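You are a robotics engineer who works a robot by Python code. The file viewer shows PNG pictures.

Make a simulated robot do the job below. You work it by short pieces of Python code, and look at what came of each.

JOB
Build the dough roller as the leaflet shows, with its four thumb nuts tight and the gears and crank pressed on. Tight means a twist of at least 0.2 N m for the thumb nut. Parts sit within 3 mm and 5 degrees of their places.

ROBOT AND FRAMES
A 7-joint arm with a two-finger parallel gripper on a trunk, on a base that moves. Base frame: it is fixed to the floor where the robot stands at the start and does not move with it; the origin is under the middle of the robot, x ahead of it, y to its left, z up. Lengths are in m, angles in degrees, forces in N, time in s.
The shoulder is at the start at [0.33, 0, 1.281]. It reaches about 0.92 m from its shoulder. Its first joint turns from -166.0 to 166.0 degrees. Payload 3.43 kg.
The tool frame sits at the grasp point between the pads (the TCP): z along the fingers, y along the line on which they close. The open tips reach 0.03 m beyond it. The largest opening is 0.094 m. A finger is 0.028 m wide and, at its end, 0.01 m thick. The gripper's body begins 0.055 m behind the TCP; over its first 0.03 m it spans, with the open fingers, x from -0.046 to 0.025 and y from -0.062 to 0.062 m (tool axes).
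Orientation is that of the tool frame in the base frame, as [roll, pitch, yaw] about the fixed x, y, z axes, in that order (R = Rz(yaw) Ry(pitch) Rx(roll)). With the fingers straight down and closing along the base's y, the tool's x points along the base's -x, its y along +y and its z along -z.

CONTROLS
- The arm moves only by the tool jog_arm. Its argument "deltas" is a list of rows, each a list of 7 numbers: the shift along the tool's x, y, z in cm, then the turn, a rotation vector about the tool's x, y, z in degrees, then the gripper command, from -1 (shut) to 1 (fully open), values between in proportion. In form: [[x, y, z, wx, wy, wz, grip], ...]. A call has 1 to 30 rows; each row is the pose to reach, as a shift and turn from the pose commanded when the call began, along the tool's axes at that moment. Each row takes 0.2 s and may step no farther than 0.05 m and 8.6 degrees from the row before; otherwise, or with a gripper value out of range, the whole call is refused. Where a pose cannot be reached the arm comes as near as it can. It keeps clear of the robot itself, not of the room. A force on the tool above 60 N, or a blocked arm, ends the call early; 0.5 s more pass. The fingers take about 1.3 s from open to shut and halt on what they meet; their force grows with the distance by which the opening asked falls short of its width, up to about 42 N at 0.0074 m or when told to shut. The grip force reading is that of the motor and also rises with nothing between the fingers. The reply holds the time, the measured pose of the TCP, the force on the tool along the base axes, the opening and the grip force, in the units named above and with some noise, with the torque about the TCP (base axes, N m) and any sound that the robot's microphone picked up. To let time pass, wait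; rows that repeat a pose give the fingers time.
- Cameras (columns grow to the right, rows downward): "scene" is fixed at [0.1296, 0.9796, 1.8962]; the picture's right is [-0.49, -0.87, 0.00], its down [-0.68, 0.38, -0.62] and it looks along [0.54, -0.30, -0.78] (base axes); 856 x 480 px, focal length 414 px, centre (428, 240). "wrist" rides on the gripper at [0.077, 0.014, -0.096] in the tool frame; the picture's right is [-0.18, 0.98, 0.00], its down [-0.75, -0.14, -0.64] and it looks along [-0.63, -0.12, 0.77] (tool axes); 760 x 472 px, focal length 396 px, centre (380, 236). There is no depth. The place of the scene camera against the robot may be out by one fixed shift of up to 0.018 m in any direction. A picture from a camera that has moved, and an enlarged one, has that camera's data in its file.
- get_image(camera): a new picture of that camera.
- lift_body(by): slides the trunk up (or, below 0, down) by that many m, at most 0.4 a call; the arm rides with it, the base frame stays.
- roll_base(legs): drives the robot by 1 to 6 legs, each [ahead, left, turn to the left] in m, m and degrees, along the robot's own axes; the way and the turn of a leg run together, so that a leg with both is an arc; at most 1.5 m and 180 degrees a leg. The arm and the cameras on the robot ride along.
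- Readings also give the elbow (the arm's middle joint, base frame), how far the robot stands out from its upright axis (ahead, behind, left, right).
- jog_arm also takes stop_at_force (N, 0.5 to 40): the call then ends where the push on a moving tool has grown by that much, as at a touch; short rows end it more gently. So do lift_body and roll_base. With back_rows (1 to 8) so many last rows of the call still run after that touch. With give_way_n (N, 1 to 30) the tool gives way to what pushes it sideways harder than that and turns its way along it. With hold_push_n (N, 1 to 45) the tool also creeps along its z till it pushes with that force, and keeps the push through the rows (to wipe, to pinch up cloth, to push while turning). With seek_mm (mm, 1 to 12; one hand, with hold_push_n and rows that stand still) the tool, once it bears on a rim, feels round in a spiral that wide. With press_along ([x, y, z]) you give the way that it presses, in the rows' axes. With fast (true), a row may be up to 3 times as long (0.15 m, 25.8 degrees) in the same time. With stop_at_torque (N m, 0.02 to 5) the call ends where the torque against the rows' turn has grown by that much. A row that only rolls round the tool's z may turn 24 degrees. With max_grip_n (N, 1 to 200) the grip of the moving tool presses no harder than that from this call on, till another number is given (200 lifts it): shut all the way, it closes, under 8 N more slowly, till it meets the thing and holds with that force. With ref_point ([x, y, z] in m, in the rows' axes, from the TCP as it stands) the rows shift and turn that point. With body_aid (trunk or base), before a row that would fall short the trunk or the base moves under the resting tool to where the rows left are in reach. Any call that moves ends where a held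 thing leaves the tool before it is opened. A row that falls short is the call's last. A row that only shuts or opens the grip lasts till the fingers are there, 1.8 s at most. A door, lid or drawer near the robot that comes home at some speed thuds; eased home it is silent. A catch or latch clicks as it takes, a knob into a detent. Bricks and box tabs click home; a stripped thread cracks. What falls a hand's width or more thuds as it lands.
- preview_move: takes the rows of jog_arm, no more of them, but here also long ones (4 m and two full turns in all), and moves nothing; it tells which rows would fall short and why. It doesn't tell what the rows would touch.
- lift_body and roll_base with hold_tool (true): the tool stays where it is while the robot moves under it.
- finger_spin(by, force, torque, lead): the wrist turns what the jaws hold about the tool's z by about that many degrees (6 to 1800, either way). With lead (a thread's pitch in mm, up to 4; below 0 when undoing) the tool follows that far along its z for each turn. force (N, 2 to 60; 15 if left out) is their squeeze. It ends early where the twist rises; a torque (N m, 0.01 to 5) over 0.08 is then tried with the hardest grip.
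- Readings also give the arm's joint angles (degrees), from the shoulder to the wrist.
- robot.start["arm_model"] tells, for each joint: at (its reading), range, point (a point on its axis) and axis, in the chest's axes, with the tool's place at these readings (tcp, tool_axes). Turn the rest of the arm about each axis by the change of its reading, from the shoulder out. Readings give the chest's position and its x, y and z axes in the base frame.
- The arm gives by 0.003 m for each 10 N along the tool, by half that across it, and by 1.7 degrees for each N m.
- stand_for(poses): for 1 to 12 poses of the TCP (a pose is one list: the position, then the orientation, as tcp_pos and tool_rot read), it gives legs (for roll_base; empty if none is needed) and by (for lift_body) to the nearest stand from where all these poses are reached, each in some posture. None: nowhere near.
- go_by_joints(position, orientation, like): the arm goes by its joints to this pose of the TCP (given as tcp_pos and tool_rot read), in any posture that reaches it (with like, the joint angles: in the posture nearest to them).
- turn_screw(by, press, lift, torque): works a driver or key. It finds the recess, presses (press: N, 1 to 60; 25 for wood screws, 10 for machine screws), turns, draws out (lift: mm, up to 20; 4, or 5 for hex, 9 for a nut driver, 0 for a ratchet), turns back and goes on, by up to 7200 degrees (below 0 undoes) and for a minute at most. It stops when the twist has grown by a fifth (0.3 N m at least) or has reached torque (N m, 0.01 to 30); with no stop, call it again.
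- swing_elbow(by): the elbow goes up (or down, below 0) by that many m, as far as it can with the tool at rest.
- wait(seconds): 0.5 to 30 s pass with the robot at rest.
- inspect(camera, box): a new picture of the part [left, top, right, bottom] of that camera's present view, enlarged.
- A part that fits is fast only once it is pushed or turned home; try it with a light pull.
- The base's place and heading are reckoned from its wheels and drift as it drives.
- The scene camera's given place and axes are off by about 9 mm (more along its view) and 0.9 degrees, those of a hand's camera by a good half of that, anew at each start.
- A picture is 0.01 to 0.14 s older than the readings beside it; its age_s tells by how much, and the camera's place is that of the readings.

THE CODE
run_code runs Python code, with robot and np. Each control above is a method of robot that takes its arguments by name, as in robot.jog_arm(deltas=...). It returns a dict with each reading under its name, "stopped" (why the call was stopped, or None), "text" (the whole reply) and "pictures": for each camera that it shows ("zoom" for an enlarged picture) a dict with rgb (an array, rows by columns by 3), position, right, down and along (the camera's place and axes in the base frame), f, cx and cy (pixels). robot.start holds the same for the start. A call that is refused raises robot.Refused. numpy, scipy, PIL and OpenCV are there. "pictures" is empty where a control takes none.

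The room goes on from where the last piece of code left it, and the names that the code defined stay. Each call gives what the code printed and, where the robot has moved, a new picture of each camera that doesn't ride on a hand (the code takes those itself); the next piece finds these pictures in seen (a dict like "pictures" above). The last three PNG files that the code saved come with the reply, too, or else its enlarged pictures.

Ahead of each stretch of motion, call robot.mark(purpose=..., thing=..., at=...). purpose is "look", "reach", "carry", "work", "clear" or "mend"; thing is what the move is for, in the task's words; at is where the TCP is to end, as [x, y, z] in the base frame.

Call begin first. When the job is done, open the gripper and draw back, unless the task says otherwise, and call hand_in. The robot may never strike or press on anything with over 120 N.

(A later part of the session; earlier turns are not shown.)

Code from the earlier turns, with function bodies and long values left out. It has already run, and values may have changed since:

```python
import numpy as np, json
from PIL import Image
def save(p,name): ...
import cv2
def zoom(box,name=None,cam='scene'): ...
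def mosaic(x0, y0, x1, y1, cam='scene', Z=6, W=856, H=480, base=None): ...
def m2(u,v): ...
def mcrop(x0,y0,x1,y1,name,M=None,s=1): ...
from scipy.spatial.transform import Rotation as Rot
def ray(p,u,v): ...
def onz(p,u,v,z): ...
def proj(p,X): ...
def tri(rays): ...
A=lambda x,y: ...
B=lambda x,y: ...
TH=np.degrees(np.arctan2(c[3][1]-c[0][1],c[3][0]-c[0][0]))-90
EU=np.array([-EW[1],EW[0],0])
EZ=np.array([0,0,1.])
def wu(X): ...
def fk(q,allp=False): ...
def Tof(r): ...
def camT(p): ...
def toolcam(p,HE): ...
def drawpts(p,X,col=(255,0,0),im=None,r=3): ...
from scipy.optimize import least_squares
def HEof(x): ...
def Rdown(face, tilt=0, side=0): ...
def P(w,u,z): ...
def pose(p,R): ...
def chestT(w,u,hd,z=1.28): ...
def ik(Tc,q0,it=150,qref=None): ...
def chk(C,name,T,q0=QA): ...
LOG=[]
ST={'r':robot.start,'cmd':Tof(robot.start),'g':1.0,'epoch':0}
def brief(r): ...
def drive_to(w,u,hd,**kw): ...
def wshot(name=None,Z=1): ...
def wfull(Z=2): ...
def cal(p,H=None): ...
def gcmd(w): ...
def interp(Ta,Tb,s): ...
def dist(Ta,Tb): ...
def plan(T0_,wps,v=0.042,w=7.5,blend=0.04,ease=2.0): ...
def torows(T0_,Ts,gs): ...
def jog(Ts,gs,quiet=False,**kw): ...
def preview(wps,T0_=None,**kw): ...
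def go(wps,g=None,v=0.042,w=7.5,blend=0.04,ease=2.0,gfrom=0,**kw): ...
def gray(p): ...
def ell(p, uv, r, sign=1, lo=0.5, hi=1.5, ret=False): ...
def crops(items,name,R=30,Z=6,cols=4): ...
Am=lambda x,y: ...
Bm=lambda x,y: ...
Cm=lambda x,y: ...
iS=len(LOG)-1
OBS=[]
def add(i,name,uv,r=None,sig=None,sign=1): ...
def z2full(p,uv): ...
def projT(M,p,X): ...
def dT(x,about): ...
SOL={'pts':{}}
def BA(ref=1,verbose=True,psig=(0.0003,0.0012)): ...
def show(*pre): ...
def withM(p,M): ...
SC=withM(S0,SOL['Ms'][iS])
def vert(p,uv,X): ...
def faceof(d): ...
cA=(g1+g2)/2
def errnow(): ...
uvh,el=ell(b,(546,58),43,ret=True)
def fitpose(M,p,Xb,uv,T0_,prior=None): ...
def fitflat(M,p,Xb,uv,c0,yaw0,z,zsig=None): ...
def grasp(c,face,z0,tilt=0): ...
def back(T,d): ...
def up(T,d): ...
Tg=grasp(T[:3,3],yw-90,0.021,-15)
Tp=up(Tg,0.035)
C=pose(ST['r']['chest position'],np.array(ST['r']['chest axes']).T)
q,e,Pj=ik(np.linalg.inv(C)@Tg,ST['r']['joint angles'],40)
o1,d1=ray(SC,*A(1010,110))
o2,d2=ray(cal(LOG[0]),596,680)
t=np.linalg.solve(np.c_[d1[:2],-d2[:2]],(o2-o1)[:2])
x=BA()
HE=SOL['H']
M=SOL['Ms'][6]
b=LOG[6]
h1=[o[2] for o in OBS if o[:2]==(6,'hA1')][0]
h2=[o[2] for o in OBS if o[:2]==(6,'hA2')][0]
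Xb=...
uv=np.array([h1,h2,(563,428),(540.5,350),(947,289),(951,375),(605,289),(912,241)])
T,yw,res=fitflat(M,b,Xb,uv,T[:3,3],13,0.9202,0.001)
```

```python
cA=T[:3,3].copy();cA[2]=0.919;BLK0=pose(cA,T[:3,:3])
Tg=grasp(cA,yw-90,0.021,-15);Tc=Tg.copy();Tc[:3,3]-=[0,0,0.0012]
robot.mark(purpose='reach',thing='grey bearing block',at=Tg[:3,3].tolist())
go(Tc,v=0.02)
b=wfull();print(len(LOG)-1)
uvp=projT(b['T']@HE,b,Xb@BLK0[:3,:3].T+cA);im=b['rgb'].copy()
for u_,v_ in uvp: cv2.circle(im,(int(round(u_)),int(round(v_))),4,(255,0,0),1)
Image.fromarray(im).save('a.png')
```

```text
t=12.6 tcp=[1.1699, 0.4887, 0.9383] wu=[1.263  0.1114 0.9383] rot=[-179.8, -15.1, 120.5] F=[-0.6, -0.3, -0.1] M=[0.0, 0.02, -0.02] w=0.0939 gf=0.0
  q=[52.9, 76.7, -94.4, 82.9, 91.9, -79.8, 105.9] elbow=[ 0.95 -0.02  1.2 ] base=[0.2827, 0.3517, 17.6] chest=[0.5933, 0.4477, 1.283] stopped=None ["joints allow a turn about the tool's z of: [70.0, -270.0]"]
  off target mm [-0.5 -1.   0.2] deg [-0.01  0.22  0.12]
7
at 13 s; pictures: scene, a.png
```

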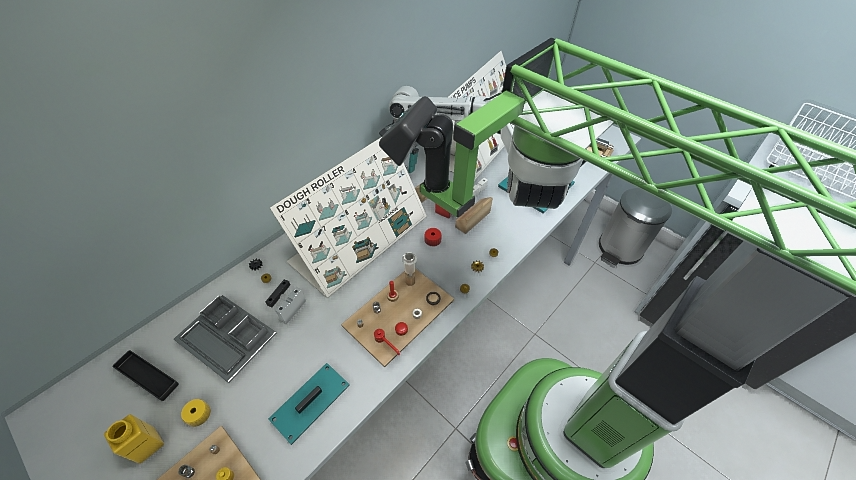

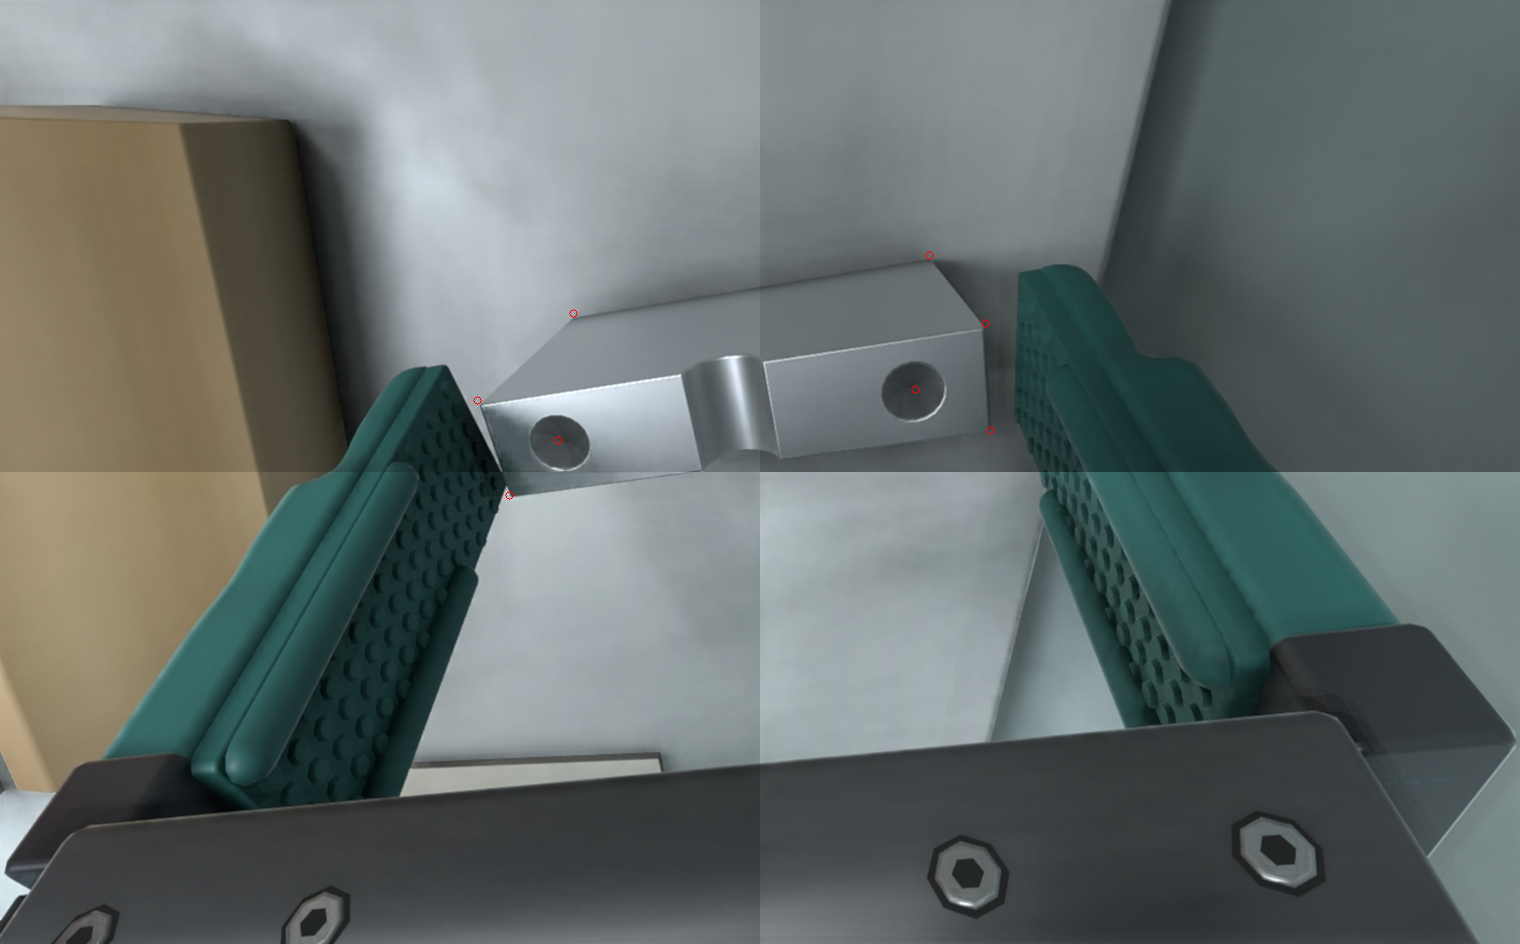

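```python
add(7,'hA1',(560,443),28,sign=0);add(7,'hA2',(913,391),31,sign=0);add(7,'hA_t1',(511,497));add(7,'hA_t2',(481,406));add(7,'hA_g2',(779,458));add(7,'lS_back',(659,756))
def grip(g,**kw): return jog([ST['cmd']],[g],**kw)
grip(-1)
b8=wfull();print(len(LOG)-1)
robot.mark(purpose='carry',thing='grey bearing block',at=P(.876,-.105,.958).tolist())
R=ST['cmd'][:3,:3]
go([pose(P(1.258,.10,1.02),R),pose(P(1.12,.075,1.115),Rdown(-82,-15)),pose(P(.97,-.03,1.125),Rdown(-88,-15))],blend=0.06)
b=wfull();save(b,'a.png');print(len(LOG)-1)
```

```text
t=13.8 tcp=[1.1688, 0.4904, 0.9384] wu=[1.2624 0.1134 0.9384] rot=[-179.7, -15.1, 120.3] F=[1.1, 0.3, -0.6] M=[-0.01, -0.04, 0.0] w=0.0835 gf=42.1
  q=[52.9, 76.7, -94.4, 83.0, 91.8, -79.8, 106.1] elbow=[ 0.95 -0.02  1.2 ] base=[0.2827, 0.3517, 17.6] chest=[0.5933, 0.4477, 1.283] stopped=None ['mean force: [-0.01, 0.22, -0.25]', "joints allow a turn about the tool's z of: [70.0, -270.0]"]
  off target mm [-1.1  1.   0.3] deg [-0.06  0.3  -0.06]
8
t=16.8 tcp=[0.9318, 0.265, 1.1248] wu=[ 0.9683 -0.0297  1.1248] rot=[179.9, -15.0, 109.7] F=[0.1, 0.1, -2.5] M=[0.0, -0.02, 0.0] w=0.0835 gf=41.9
  q=[106.3, 88.1, -80.9, 129.9, 108.2, -92.4, 112.5] elbow=[ 0.63 -0.12  1.29] base=[0.2827, 0.3517, 17.6] chest=[0.592, 0.4473, 1.296] stopped=None ["joints allow a turn about the tool's z of: [70.0, -290.0]"]
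  off target mm [-1.7  0.3 -0.2] deg [ 0.03 -0.09  0.04]
9
at 17 s; pictures: scene, a.png
```

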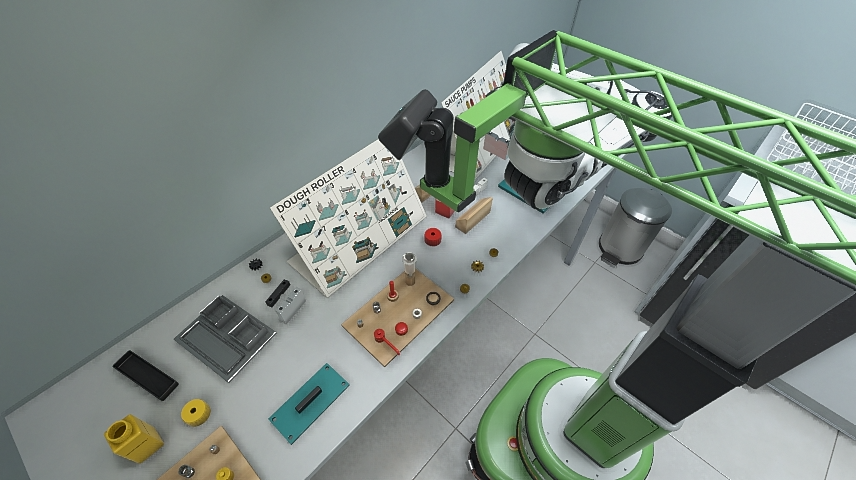

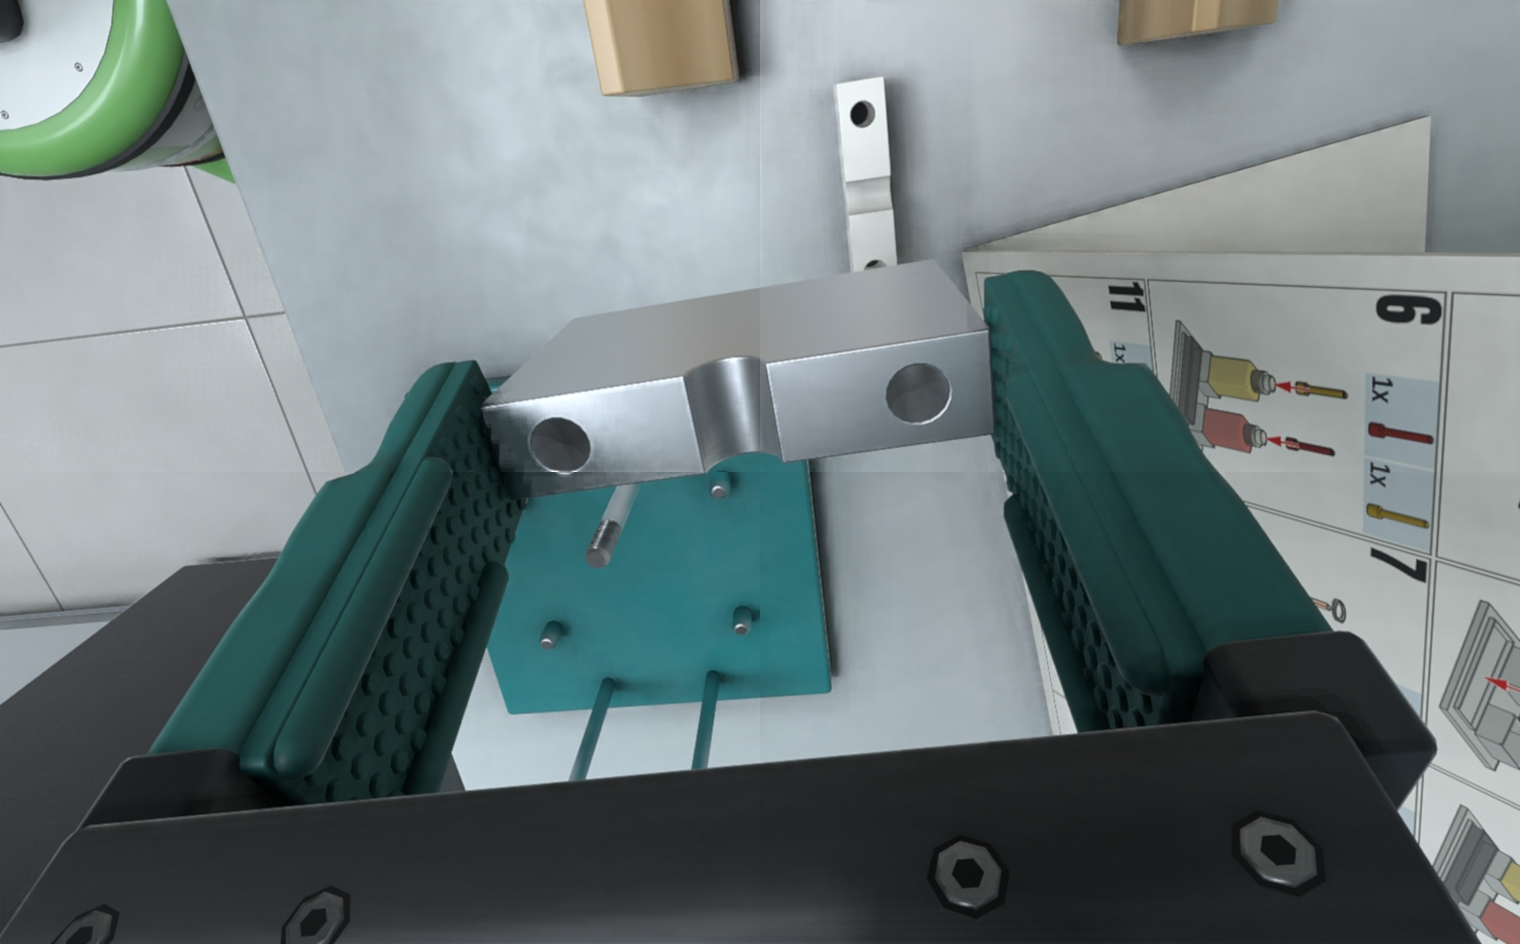

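```python
robot.mark(purpose='carry',thing='grey bearing block',at=P(.876,-.265,.958).tolist())
go(pose(P(.882,-.052,1.118),Rdown(-90,-15)))
b=wfull();save(b,'a.png');print(len(LOG)-1)
go(pose(P(.876,-.212,1.112),Rdown(-90,-15)))
b=wfull();save(b,'b.png');print(len(LOG)-1)
```

```text
t=18.2 tcp=[0.8541, 0.2164, 1.1188] wu=[ 0.8795 -0.0525  1.1188] rot=[179.8, -15.2, 107.9] F=[0.3, 0.3, -1.5] M=[0.0, 0.02, 0.0] w=0.0835 gf=42.3
  q=[121.1, 86.2, -80.7, 135.9, 108.7, -95.1, 106.0] elbow=[ 0.54 -0.09  1.28] base=[0.2827, 0.3517, 17.6] chest=[0.5919, 0.4473, 1.296] stopped=None ["joints allow a turn about the tool's z of: [70.0, -280.0]"]
  off target mm [-2.5 -0.5  0.8] deg [ 0.25 -0.12  0.22]
10
t=19.8 tcp=[0.8981, 0.0624, 1.1133] wu=[ 0.8748 -0.2125  1.1133] rot=[179.8, -15.1, 107.8] F=[1.2, -0.6, -2.2] M=[-0.05, 0.0, 0.01] w=0.0835 gf=41.4
  q=[115.6, 86.9, -83.1, 105.1, 103.9, -100.0, 80.9] elbow=[ 0.57 -0.11  1.29] base=[0.2826, 0.3517, 17.6] chest=[0.593, 0.447, 1.3005] stopped=None ["joints allow a turn about the tool's z of: [100.0, -250.0]"]
  off target mm [-1.2 -0.5  1.3] deg [ 0.15 -0.15  0.12]
11
at 20 s; pictures: scene, a.png, b.png
```

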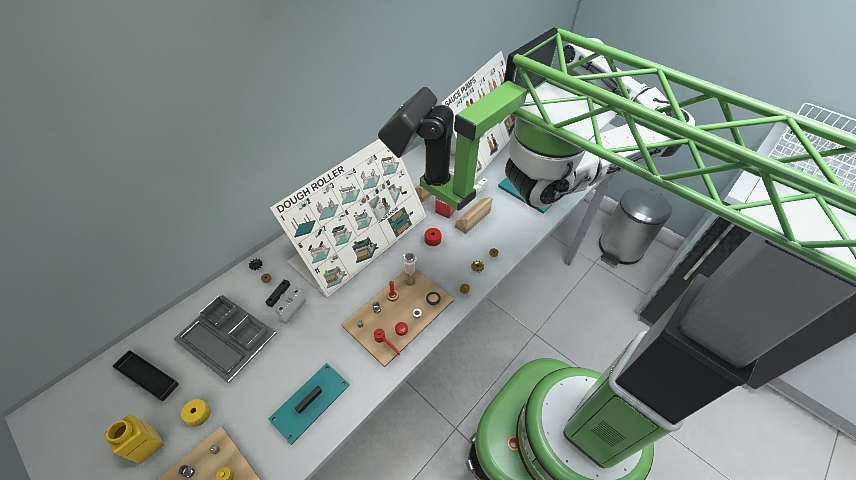

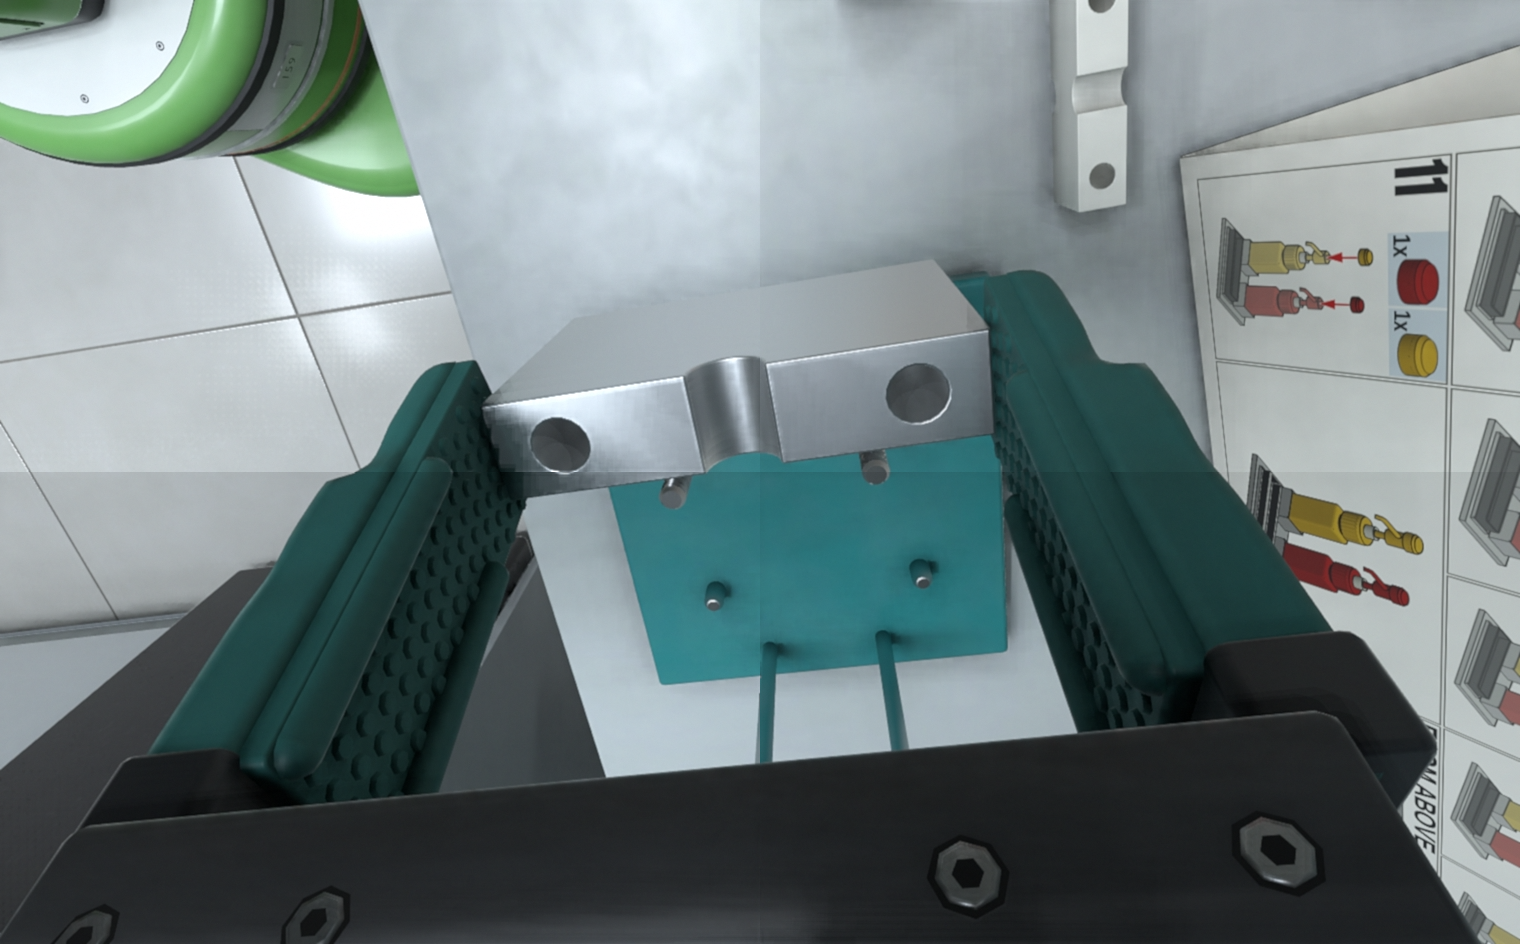

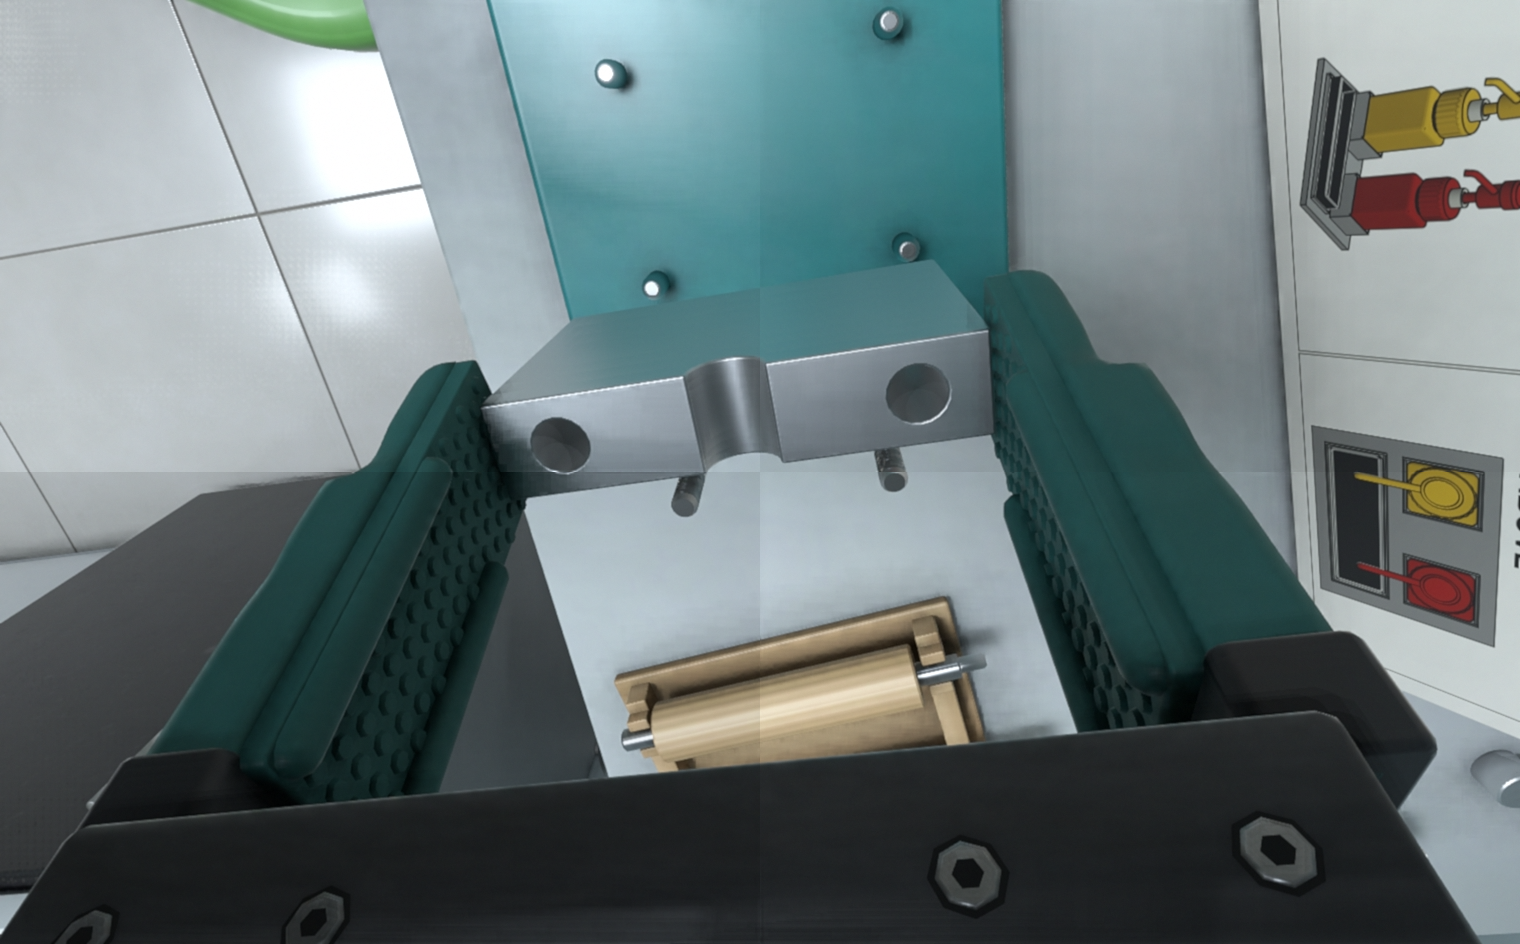

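```python
items=[(9,'rodBL_t',(598,557)),(10,'rodFL_t',(673,497)),(10,'rodBL_t',(875,473)),(11,'rodFR_t',(684,506)),(11,'rodBR_t',(894,480)),
(9,'pinBL',(718,492)),(9,'pinBR',(741,627)),(9,'pinFR',(547,642)),(10,'pinBR',(923,580)),(10,'pinFR',(713,603)),(11,'pinFL',(606,73)),(11,'pinBL',(889,20)),(11,'pinFR',(652,288)),(11,'pinBR',(908,250)),
(2,'pinBL',(215,366)),(2,'pinBR',(226,482)),(2,'pinFR',(7,429)),(2,'rodBR_t',(33,712)),
(iS,'rodFR_t',Am(1060,505)),(iS,'rodBR_t',Am(967,459)),(iS,'rodFL_t',Am(900,643)),(iS,'rodBL_t',Am(805,592)),(iS,'pinFR',Am(1000,725)),(iS,'pinBR',Am(850,643)),(iS,'pinFL',Am(925,794))]
crops([(LOG[i],uv) for i,n,uv in items],'a.png',R=18,Z=7,cols=7)
```

```text
at 20 s; pictures: a.png
```

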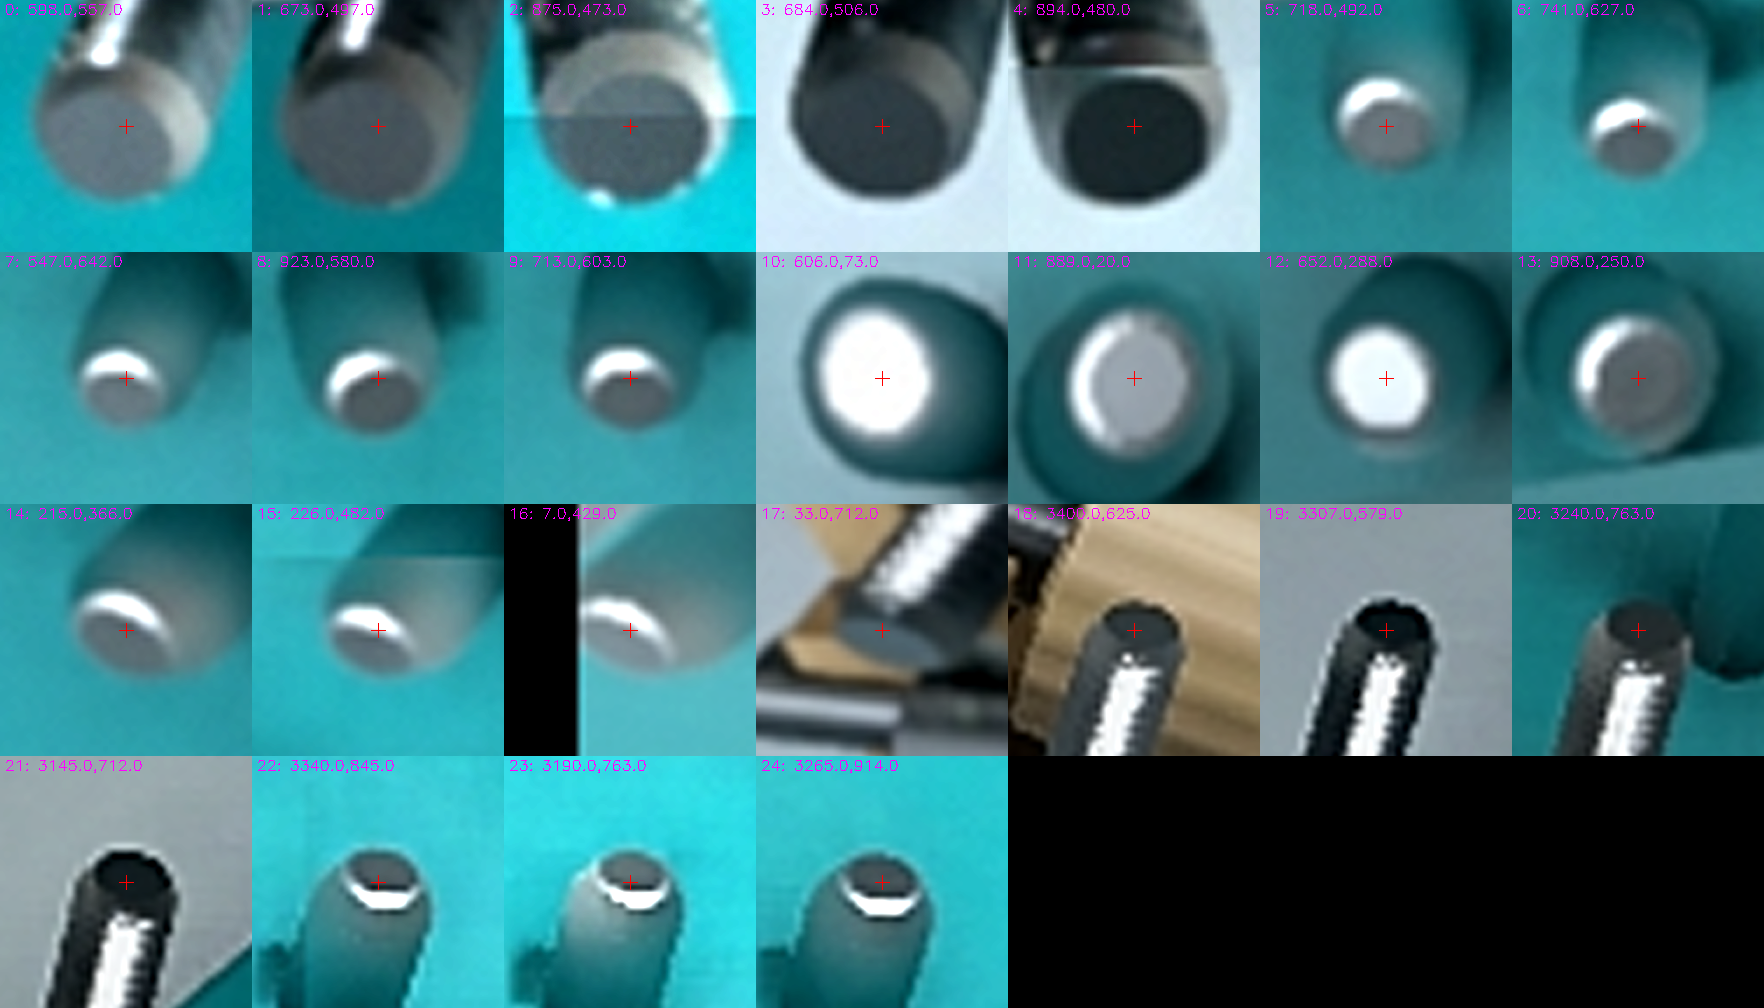

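```python
offs=[(-2.7,2.4),(-2.4,2.7),(-.1,1.7),(-1,1.3),(.1,2.3),(-.3,1.1),(-.9,3.1),(-1.1,3.1),(0,3.3),(-.3,2.9),(-1.3,-.7),(.1,.4),(-.9,.4),(.3,.7),(-.9,1.9),(-1.3,2.3),(-1.6,2.1),(1,1.7),(1,-.9),(1,-.9),(1,-.6),(1,-1.1),(.7,-1.4),(.4,-1.6),(0,-.7)]
for (i,n,uv),o in zip(items,offs): add(i,n,np.add(uv,o),sig=0.6)
add(9,'wA2',(862,114),13);add(10,'wA1',(1101,176),13);add(9,'lS_back',(1431,117));add(10,'wA_t1',(1126,204));add(10,'wA_t2',(1077,211))
add(9,'rodFR_b',(608,685),sig=2);add(9,'rodBR_b',(713,679),sig=2);add(10,'rodFR_b',(770,650),sig=2);add(10,'rodBR_b',(884,638),sig=2)
def rect(D):
    r=[]
    for s,sg in(('rod%s_t',.0001),('pin%s',.0001)):
        a,b_,c,d=[D[s%k] for k in('FL','BL','FR','BR')]
        r+=list((a-b_-c+d)/sg)+[((a-b_)@(a-c))/0.16/sg,(a[2]-b_[2])/sg,(a[2]-c[2])/sg]
    r+=list((sum(D['rod%s_t'%k]-D['pin'+k] for k in('FL','BL','FR','BR'))[:2]/4)/.0001)
    r.append(np.cross(D['rodFL_t']-D['rodFR_t'],D['pinFL']-D['pinFR'])[2]/.16/.0001)
    r.append((np.linalg.norm(D['rodFL_t']-D['rodBL_t'])-np.linalg.norm(D['gA1']-D['gA2']))/.0001)
    for k in('FL','BL','FR','BR'): r+=list((D['rod%s_t'%k]-D['rod%s_b'%k])[:2]/.0002)
    return r
EXTRA=[lambda D:[(D['gA1'][2]-D['gA2'][2])/.0002,(D['wA1'][2]-D['wA2'][2])/.0002,(D['cA1'][2]-D['cA2'][2])/.0002,(np.linalg.norm(D['gA1']-D['gA2'])-np.linalg.norm(D['wA1']-D['wA2']))/.0001,(np.linalg.norm(D['gA1']-D['gA2'])-np.linalg.norm(D['hA1']-D['hA2']))/.0001,(D['hA1'][2]-D['gA1'][2])/.0001,(D['hA2'][2]-D['gA1'][2])/.0001],rect]
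x=BA();HX=x[:6];HE=SOL['H'];show('rod','pin','hA','wA')
D=SOL['pts'];print(np.linalg.norm(D['rodFL_t']-D['rodBL_t']),np.linalg.norm(D['rodFL_t']-D['rodFR_t']),faceof(D['rodFL_t']-D['rodFR_t']))
print((x[14:14+6*11].reshape(-1,6)*1000).round(2))
```

```text
cost 58.485814683932624 n 177
HE [-0.0005  0.0042  0.0104  0.0035  0.0017 -0.0082] +- [0.0005 0.0002 0.0007 0.0009 0.001  0.0012] [0.014  0.0481]
scene [ 0.0156 -0.0026 -0.0217 -0.0185 -0.0087 -0.0126] +- [0.0023 0.0025 0.0024 0.0015 0.0016 0.0018]
epochs {0: array([ 0.0035, -0.0059, -0.0029])}
hA1          [1.2328 0.111  0.9192] [0.3 0.4 0.8]
hA2          [1.2913 0.1244 0.9192] [0.3 0.4 0.8]
hA_g1        [1.2573 0.1073 0.9178] [0.3 0.7 2.3]
hA_g2        [1.2706 0.1106 0.9188] [0.3 0.5 1.3]
hA_t1        [1.2239 0.1    0.92  ] [0.4 0.7 1.5]
hA_t2        [1.2198 0.1168 0.9196] [0.4 0.5 1.3]
pinBL        [ 0.9274 -0.1404  0.8936] [0.4 0.4 0.9]
pinBR        [ 0.9268 -0.2204  0.8936] [0.4 0.5 0.9]
pinFL        [ 0.8233 -0.1394  0.8936] [0.4 0.4 0.9]
pinFR        [ 0.8226 -0.2194  0.8936] [0.4 0.5 0.9]
rodBL_b      [ 0.9057 -0.1002  0.8786] [0.4 0.4 1.3]
rodBL_t      [ 0.9057 -0.1001  1.0163] [0.3 0.4 0.8]
rodBR_b      [ 0.9045 -0.2602  0.8809] [0.5 0.5 1.2]
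rodBR_t      [ 0.9045 -0.2602  1.0163] [0.4 0.5 0.8]
rodFL_b      [ 0.8456 -0.0997  0.8789] [0.4 0.4 1.2]
rodFL_t      [ 0.8456 -0.0997  1.0162] [0.4 0.4 0.8]
rodFR_b      [ 0.8444 -0.2597  0.8802] [0.5 0.5 1.2]
rodFR_t      [ 0.8444 -0.2597  1.0163] [0.5 0.5 0.8]
wA1          [ 1.009  -0.0454  0.8937] [0.3 0.3 0.8]
wA2          [1.0083 0.0147 0.8936] [0.3 0.3 0.8]
wA_b1        [ 1.0191 -0.0558  0.8601] [0.9 1.4 1.4]
wA_t1        [ 1.0182 -0.0573  0.8934] [0.4 0.4 0.9]
wA_t2        [ 1.0003 -0.0573  0.8935] [0.4 0.4 1.1]
0.06008733447165218 0.16003605442878807 89.57763246579299
[[   0.     -0.     -0.05   -0.1     0.48   -0.03]
 [   0.15   -0.13    0.08   -0.52   -1.15   -1.73]
 [  -0.03   -0.2     0.62   -0.63    0.48   -0.44]
 [  -0.18    0.56   -1.09    1.07   -0.28    0.63]
 [  -0.21   -0.54    0.34   -0.61    0.49    0.05]
 [   0.28    0.05   -0.58    0.33   -0.48    0.16]
 [  -0.27    0.42    0.54    0.01    0.33   -0.58]
 [   0.49   -0.02   -0.13    0.4    -1.75    0.96]
 [   0.34    0.15   -0.2     0.4    -0.86    0.06]
 [  -0.63   -0.22    0.12   -0.33    1.13   -0.08]
 [   3.5    -5.87   -2.87 1147.94 -188.8   883.05]]
at 20 s; pictures: none, as the robot has not moved
```

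```python
b=LOG[11]
h1,e1=ell(b,(560,445),29,0,ret=True);h2,e2=ell(b,(918,393),32,0,ret=True);print(h1,e1,h2,e2)
Xb=np.array([(-.03,0,0),(.03,0,0),(-.0415,.0087,0),(.0415,.0087,0),(-.0415,.0087,-.0595),(.0415,.0087,-.0595),(.0065,-.0087,0),(-.0065,-.0087,0)])
uv=np.array([h1,h2,(483,408),(989,330),(576,319),(933,260),(783,461),(705,472)])
Tin0=np.linalg.inv(LOG[8]['T'])@pose((D['hA1']+D['hA2'])/2,BLK0[:3,:3])
Tin,res=fitpose(HE,b,Xb,uv,Tin0,prior=[.002]*3+[.01]*3);print(res.round(1))
def pp(T): return (T[:3,3]*1000).round(2),Rot.from_matrix(T[:3,:3]).as_euler('xyz',degrees=True).round(2)
print(pp(Tin0),pp(Tin),pp(np.linalg.inv(Tin0)@Tin))
c=(Tin[:3,:3]@[.03,0,0]+Tin[:3,3]-HE[:3,3])@HE[:3,2];print('hole d',max(e2[:2])*c/791)
crops([(b,q) for q in uv],'a.png',R=25,Z=5)
```

```text
[559.0852 444.8635] (54.22818374633789, 62.28059387207031, 110.30027770996094) [917.3278 392.3984] (58.14208221435547, 65.1604995727539, 64.72012329101562)
[ 2.1  0.   0.5  0.7 -1.8 -1.  -1.  -0.8 -0.  -0.1 -0.1 -0.1 -1.1  1.   1.6  0.3  0.4  0.5  0.4 -0.2 -0.4  0.4]
(array([ 0.19, -0.81, 20.29]), array([164.8 ,   0.07,  90.01])) (array([ 1.29,  0.03, 19.83]), array([164.71,   0.26,  89.73])) (array([0.84, 0.94, 0.73]), array([-0.09, -0.25,  0.22]))
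hole d 0.010439112992079062
at 20 s; pictures: a.png
```

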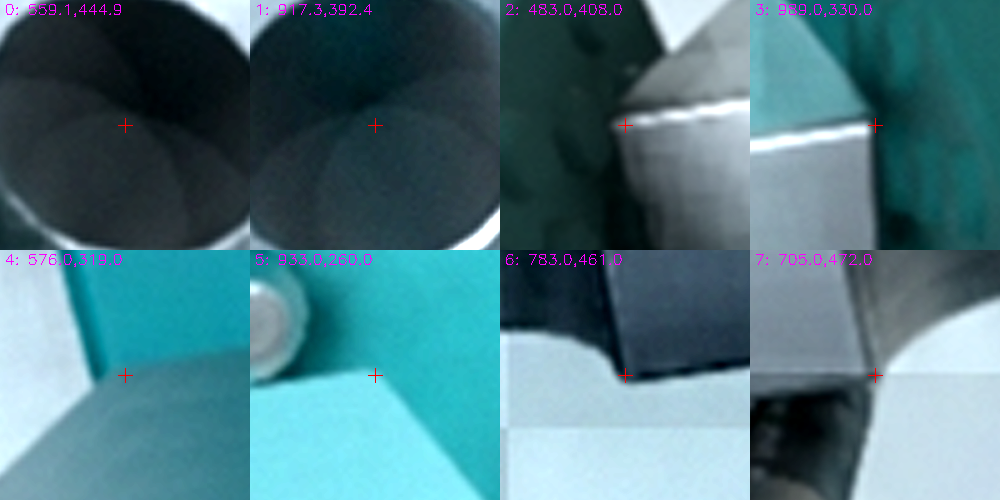

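```python
def Rz(a): return Rot.from_euler('z',a,degrees=True).as_matrix()
def basepose(D):
    c=sum(D['rod%s_t'%k] for k in('FL','BL','FR','BR'))/4
    return pose(np.r_[c[:2],c[2]-0.1375],Rz(TH+faceof(D['rodFL_t']-D['rodFR_t']+D['rodBL_t']-D['rodBR_t'])-90))
BASE=basepose(D)   # x: depth, y: along rollers (left +), z up from the plate's top
def onbase(x,y,z,yaw=0): return BASE@pose([x,y,z],Rz(yaw))
def comp(T,k=1.0):
    M=Tof(ST['r']);Tc=T.copy();Tc[:3,3]-=k*(M[:3,3]-ST['cmd'][:3,3]);return Tc
MP={n:(np.linalg.inv(BASE)@np.r_[X,1])[:3] for n,X in D.items() if n.startswith(('pin','rod'))}
print({k:v.round(4) for k,v in MP.items()})
Tt=onbase(0,-.08,.1375+.06+.004)@np.linalg.inv(Tin)
go([comp(up(Tt,0.008)),comp(Tt)],v=0.02,blend=0.008)
b=wfull();print(len(LOG)-1)
def W(T,X): return np.asarray(X,float)@T[:3,:3].T+T[:3,3]
def overlay(b,X,name,M=None):
    im=b['rgb'].copy()
    for u_,v_ in projT(b['T']@HE if M is None else M,b,X):
        if abs(u_)<5000 and abs(v_)<5000: cv2.drawMarker(im,(int(round(u_)),int(round(v_))),(255,0,0),cv2.MARKER_CROSS,9,1)
    Image.fromarray(im).save(name)
overlay(b,W(BASE,list(MP.values())),'a.png')
print('block in base',pp(np.linalg.inv(BASE)@b['T']@Tin))
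```

```text
{'pinBL': array([0.0521, 0.0399, 0.0148]), 'pinBR': array([ 0.052 , -0.0401,  0.0148]), 'pinFL': array([-0.0521,  0.0401,  0.0148]), 'pinFR': array([-0.0522, -0.0399,  0.0148]), 'rodBL_b': array([ 0.0301,  0.08  , -0.0001]), 'rodBL_t': array([0.03  , 0.08  , 0.1375]), 'rodBR_b': array([ 0.03  , -0.0801,  0.0021]), 'rodBR_t': array([ 0.03  , -0.08  ,  0.1375]), 'rodFL_b': array([-0.03  ,  0.08  ,  0.0001]), 'rodFL_t': array([-0.03  ,  0.08  ,  0.1375]), 'rodFR_b': array([-0.03  , -0.08  ,  0.0014]), 'rodFR_t': array([-0.03  , -0.08  ,  0.1375])}
t=21.3 tcp=[0.9132, 0.0107, 1.0982] wu=[ 0.8735 -0.2664  1.0982] rot=[-179.7, -14.9, 106.8] F=[0.8, 0.4, -2.2] M=[-0.01, 0.0, 0.0] w=0.0835 gf=41.7
  q=[111.0, 86.0, -83.8, 91.9, 100.4, -101.3, 73.0] elbow=[ 0.6  -0.11  1.28] base=[0.2827, 0.3517, 17.6] chest=[0.593, 0.447, 1.3005] stopped=None ["joints allow a turn about the tool's z of: [120.0, -240.0]"]
  off target mm [-2.1 -0.5  0.4] deg [-0.37 -0.15 -0.14]
12
block in base (array([  0.87, -81.27, 201.38]), array([-0.24, -0.07, -0.07]))
at 21 s; pictures: scene, a.png
```

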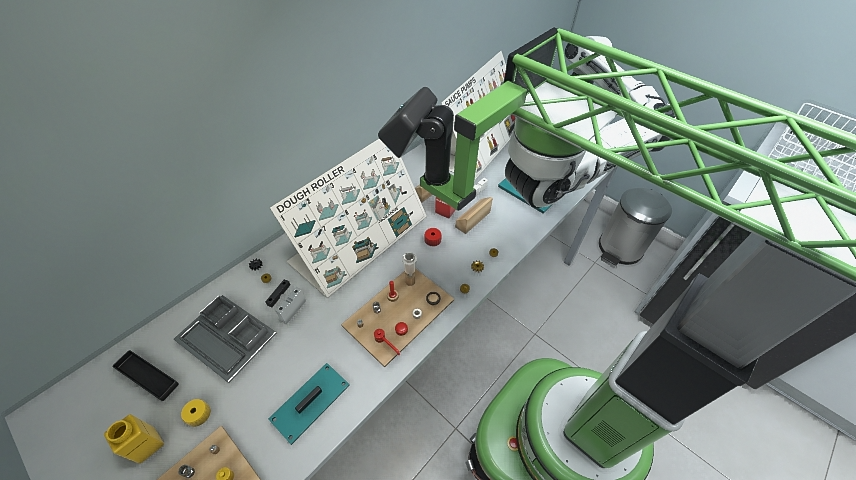

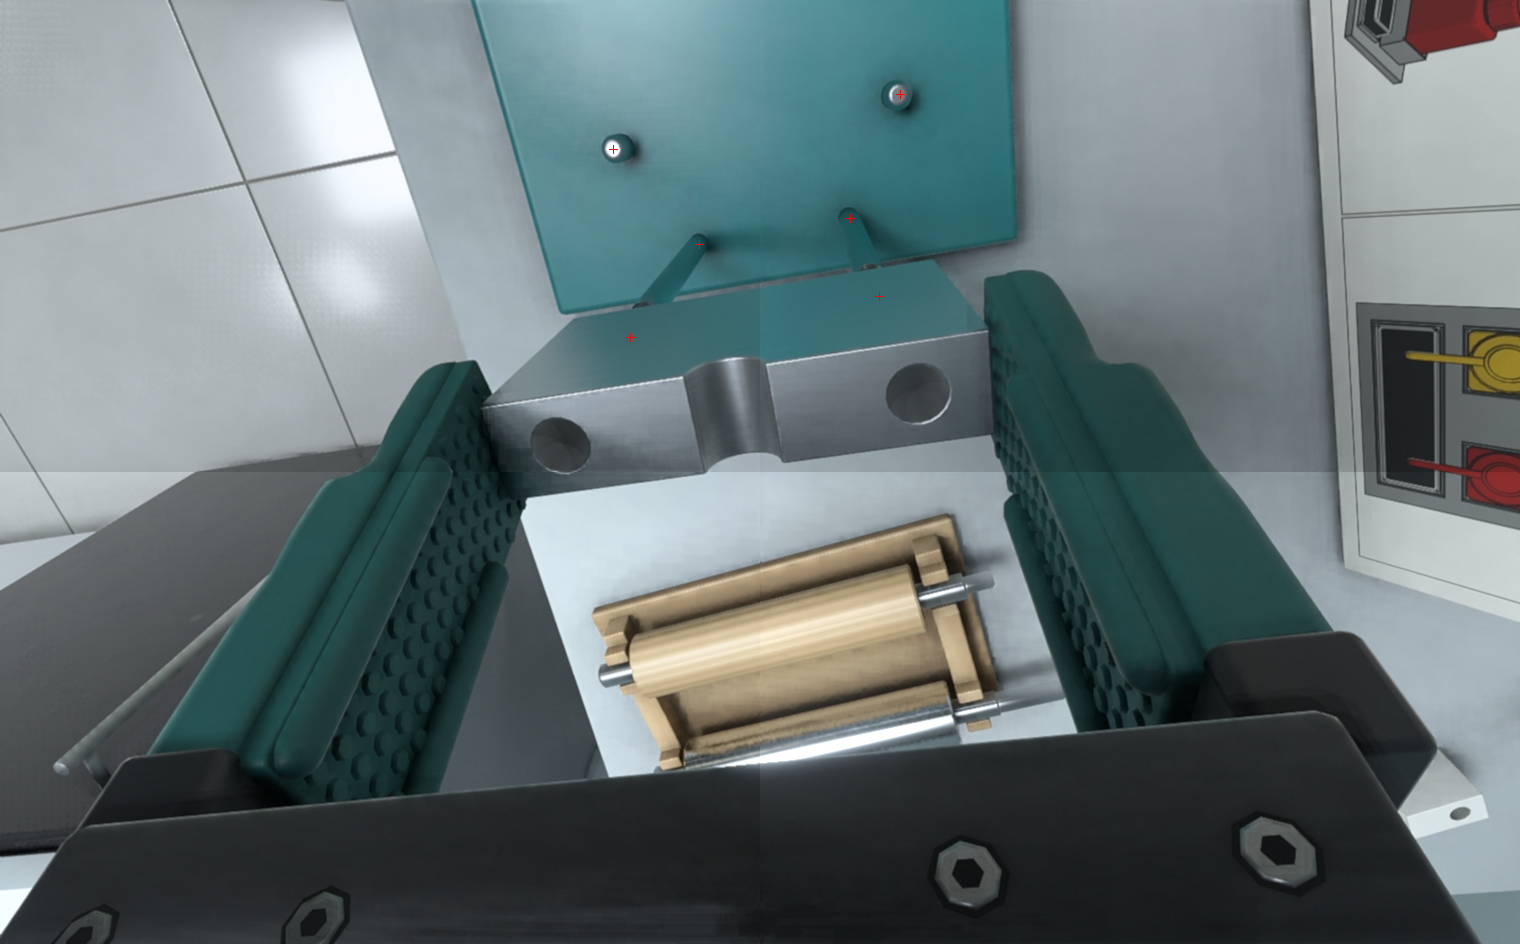

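```python
def shift(T,d): return pose(T[:3,3]+d,T[:3,:3])
Bx,By=BASE[:3,0],BASE[:3,1]
T1=shift(ST['cmd'],-0.0006*Bx+0.0013*By-0.002*EZ)
robot.mark(purpose='carry',thing='grey bearing block',at=up(T1,-0.14)[:3,3].tolist())
r=go([T1,up(T1,-0.02)],v=0.005,ease=1,blend=0.001,stop_at_force=8)
if not r['stopped']:
    r=go(up(T1,-0.1405),v=0.02,ease=1,stop_at_force=10)
b=wfull();print(len(LOG)-1)
overlay(b,W(BASE,list(MP.values())),'a.png')
print('block in base',pp(np.linalg.inv(BASE)@b['T']@Tin))
```

```text
t=22.8 tcp=[0.913, 0.0128, 1.0759] wu=[ 0.874  -0.2643  1.0759] rot=[-179.8, -14.9, 106.7] F=[0.1, -0.3, -3.0] M=[-0.02, 0.0, 0.01] w=0.0835 gf=41.6
  q=[111.2, 84.0, -85.0, 92.2, 98.4, -100.1, 72.8] elbow=[ 0.6  -0.11  1.27] base=[0.2827, 0.3517, 17.6] chest=[0.593, 0.447, 1.3005] stopped=None ["joints allow a turn about the tool's z of: [120.0, -240.0]"]
  off target mm [-1.1  0.2  0.1] deg [-0.34 -0.24 -0.26]
t=23.9 tcp=[0.9139, 0.0119, 1.0746] wu=[ 0.8746 -0.2655  1.0746] rot=[-179.7, -15.1, 106.8] F=[-0.4, 0.1, -1.6] M=[-0.05, -0.02, 0.01] w=0.0835 gf=41.8
  q=[111.2, 87.2, -88.7, 91.8, 101.5, -96.3, 71.9] elbow=[ 0.6  -0.11  1.28] base=[0.2827, 0.3517, 17.6] chest=[0.5931, 0.4468, 1.3004] stopped=stopped in row 2: the force on the tool changed by as much as was asked; the commanded pose now lies on the row's line, as far along as the tool got ["joints allow a turn about the tool's z of: [100.0, -240.0]", "stopped in row 2: the force on the tool changed by as much as was asked; the commanded pose now lies on the row's line, as far along as the tool got"]
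  off target mm [ -0.5  -0.9 119.3] deg [-0.18 -0.09 -0.14]
13
block in base (array([  1.15, -79.75, 177.16]), array([-0.15, -0.26, -0.12]))
at 24 s; pictures: scene, a.png
```

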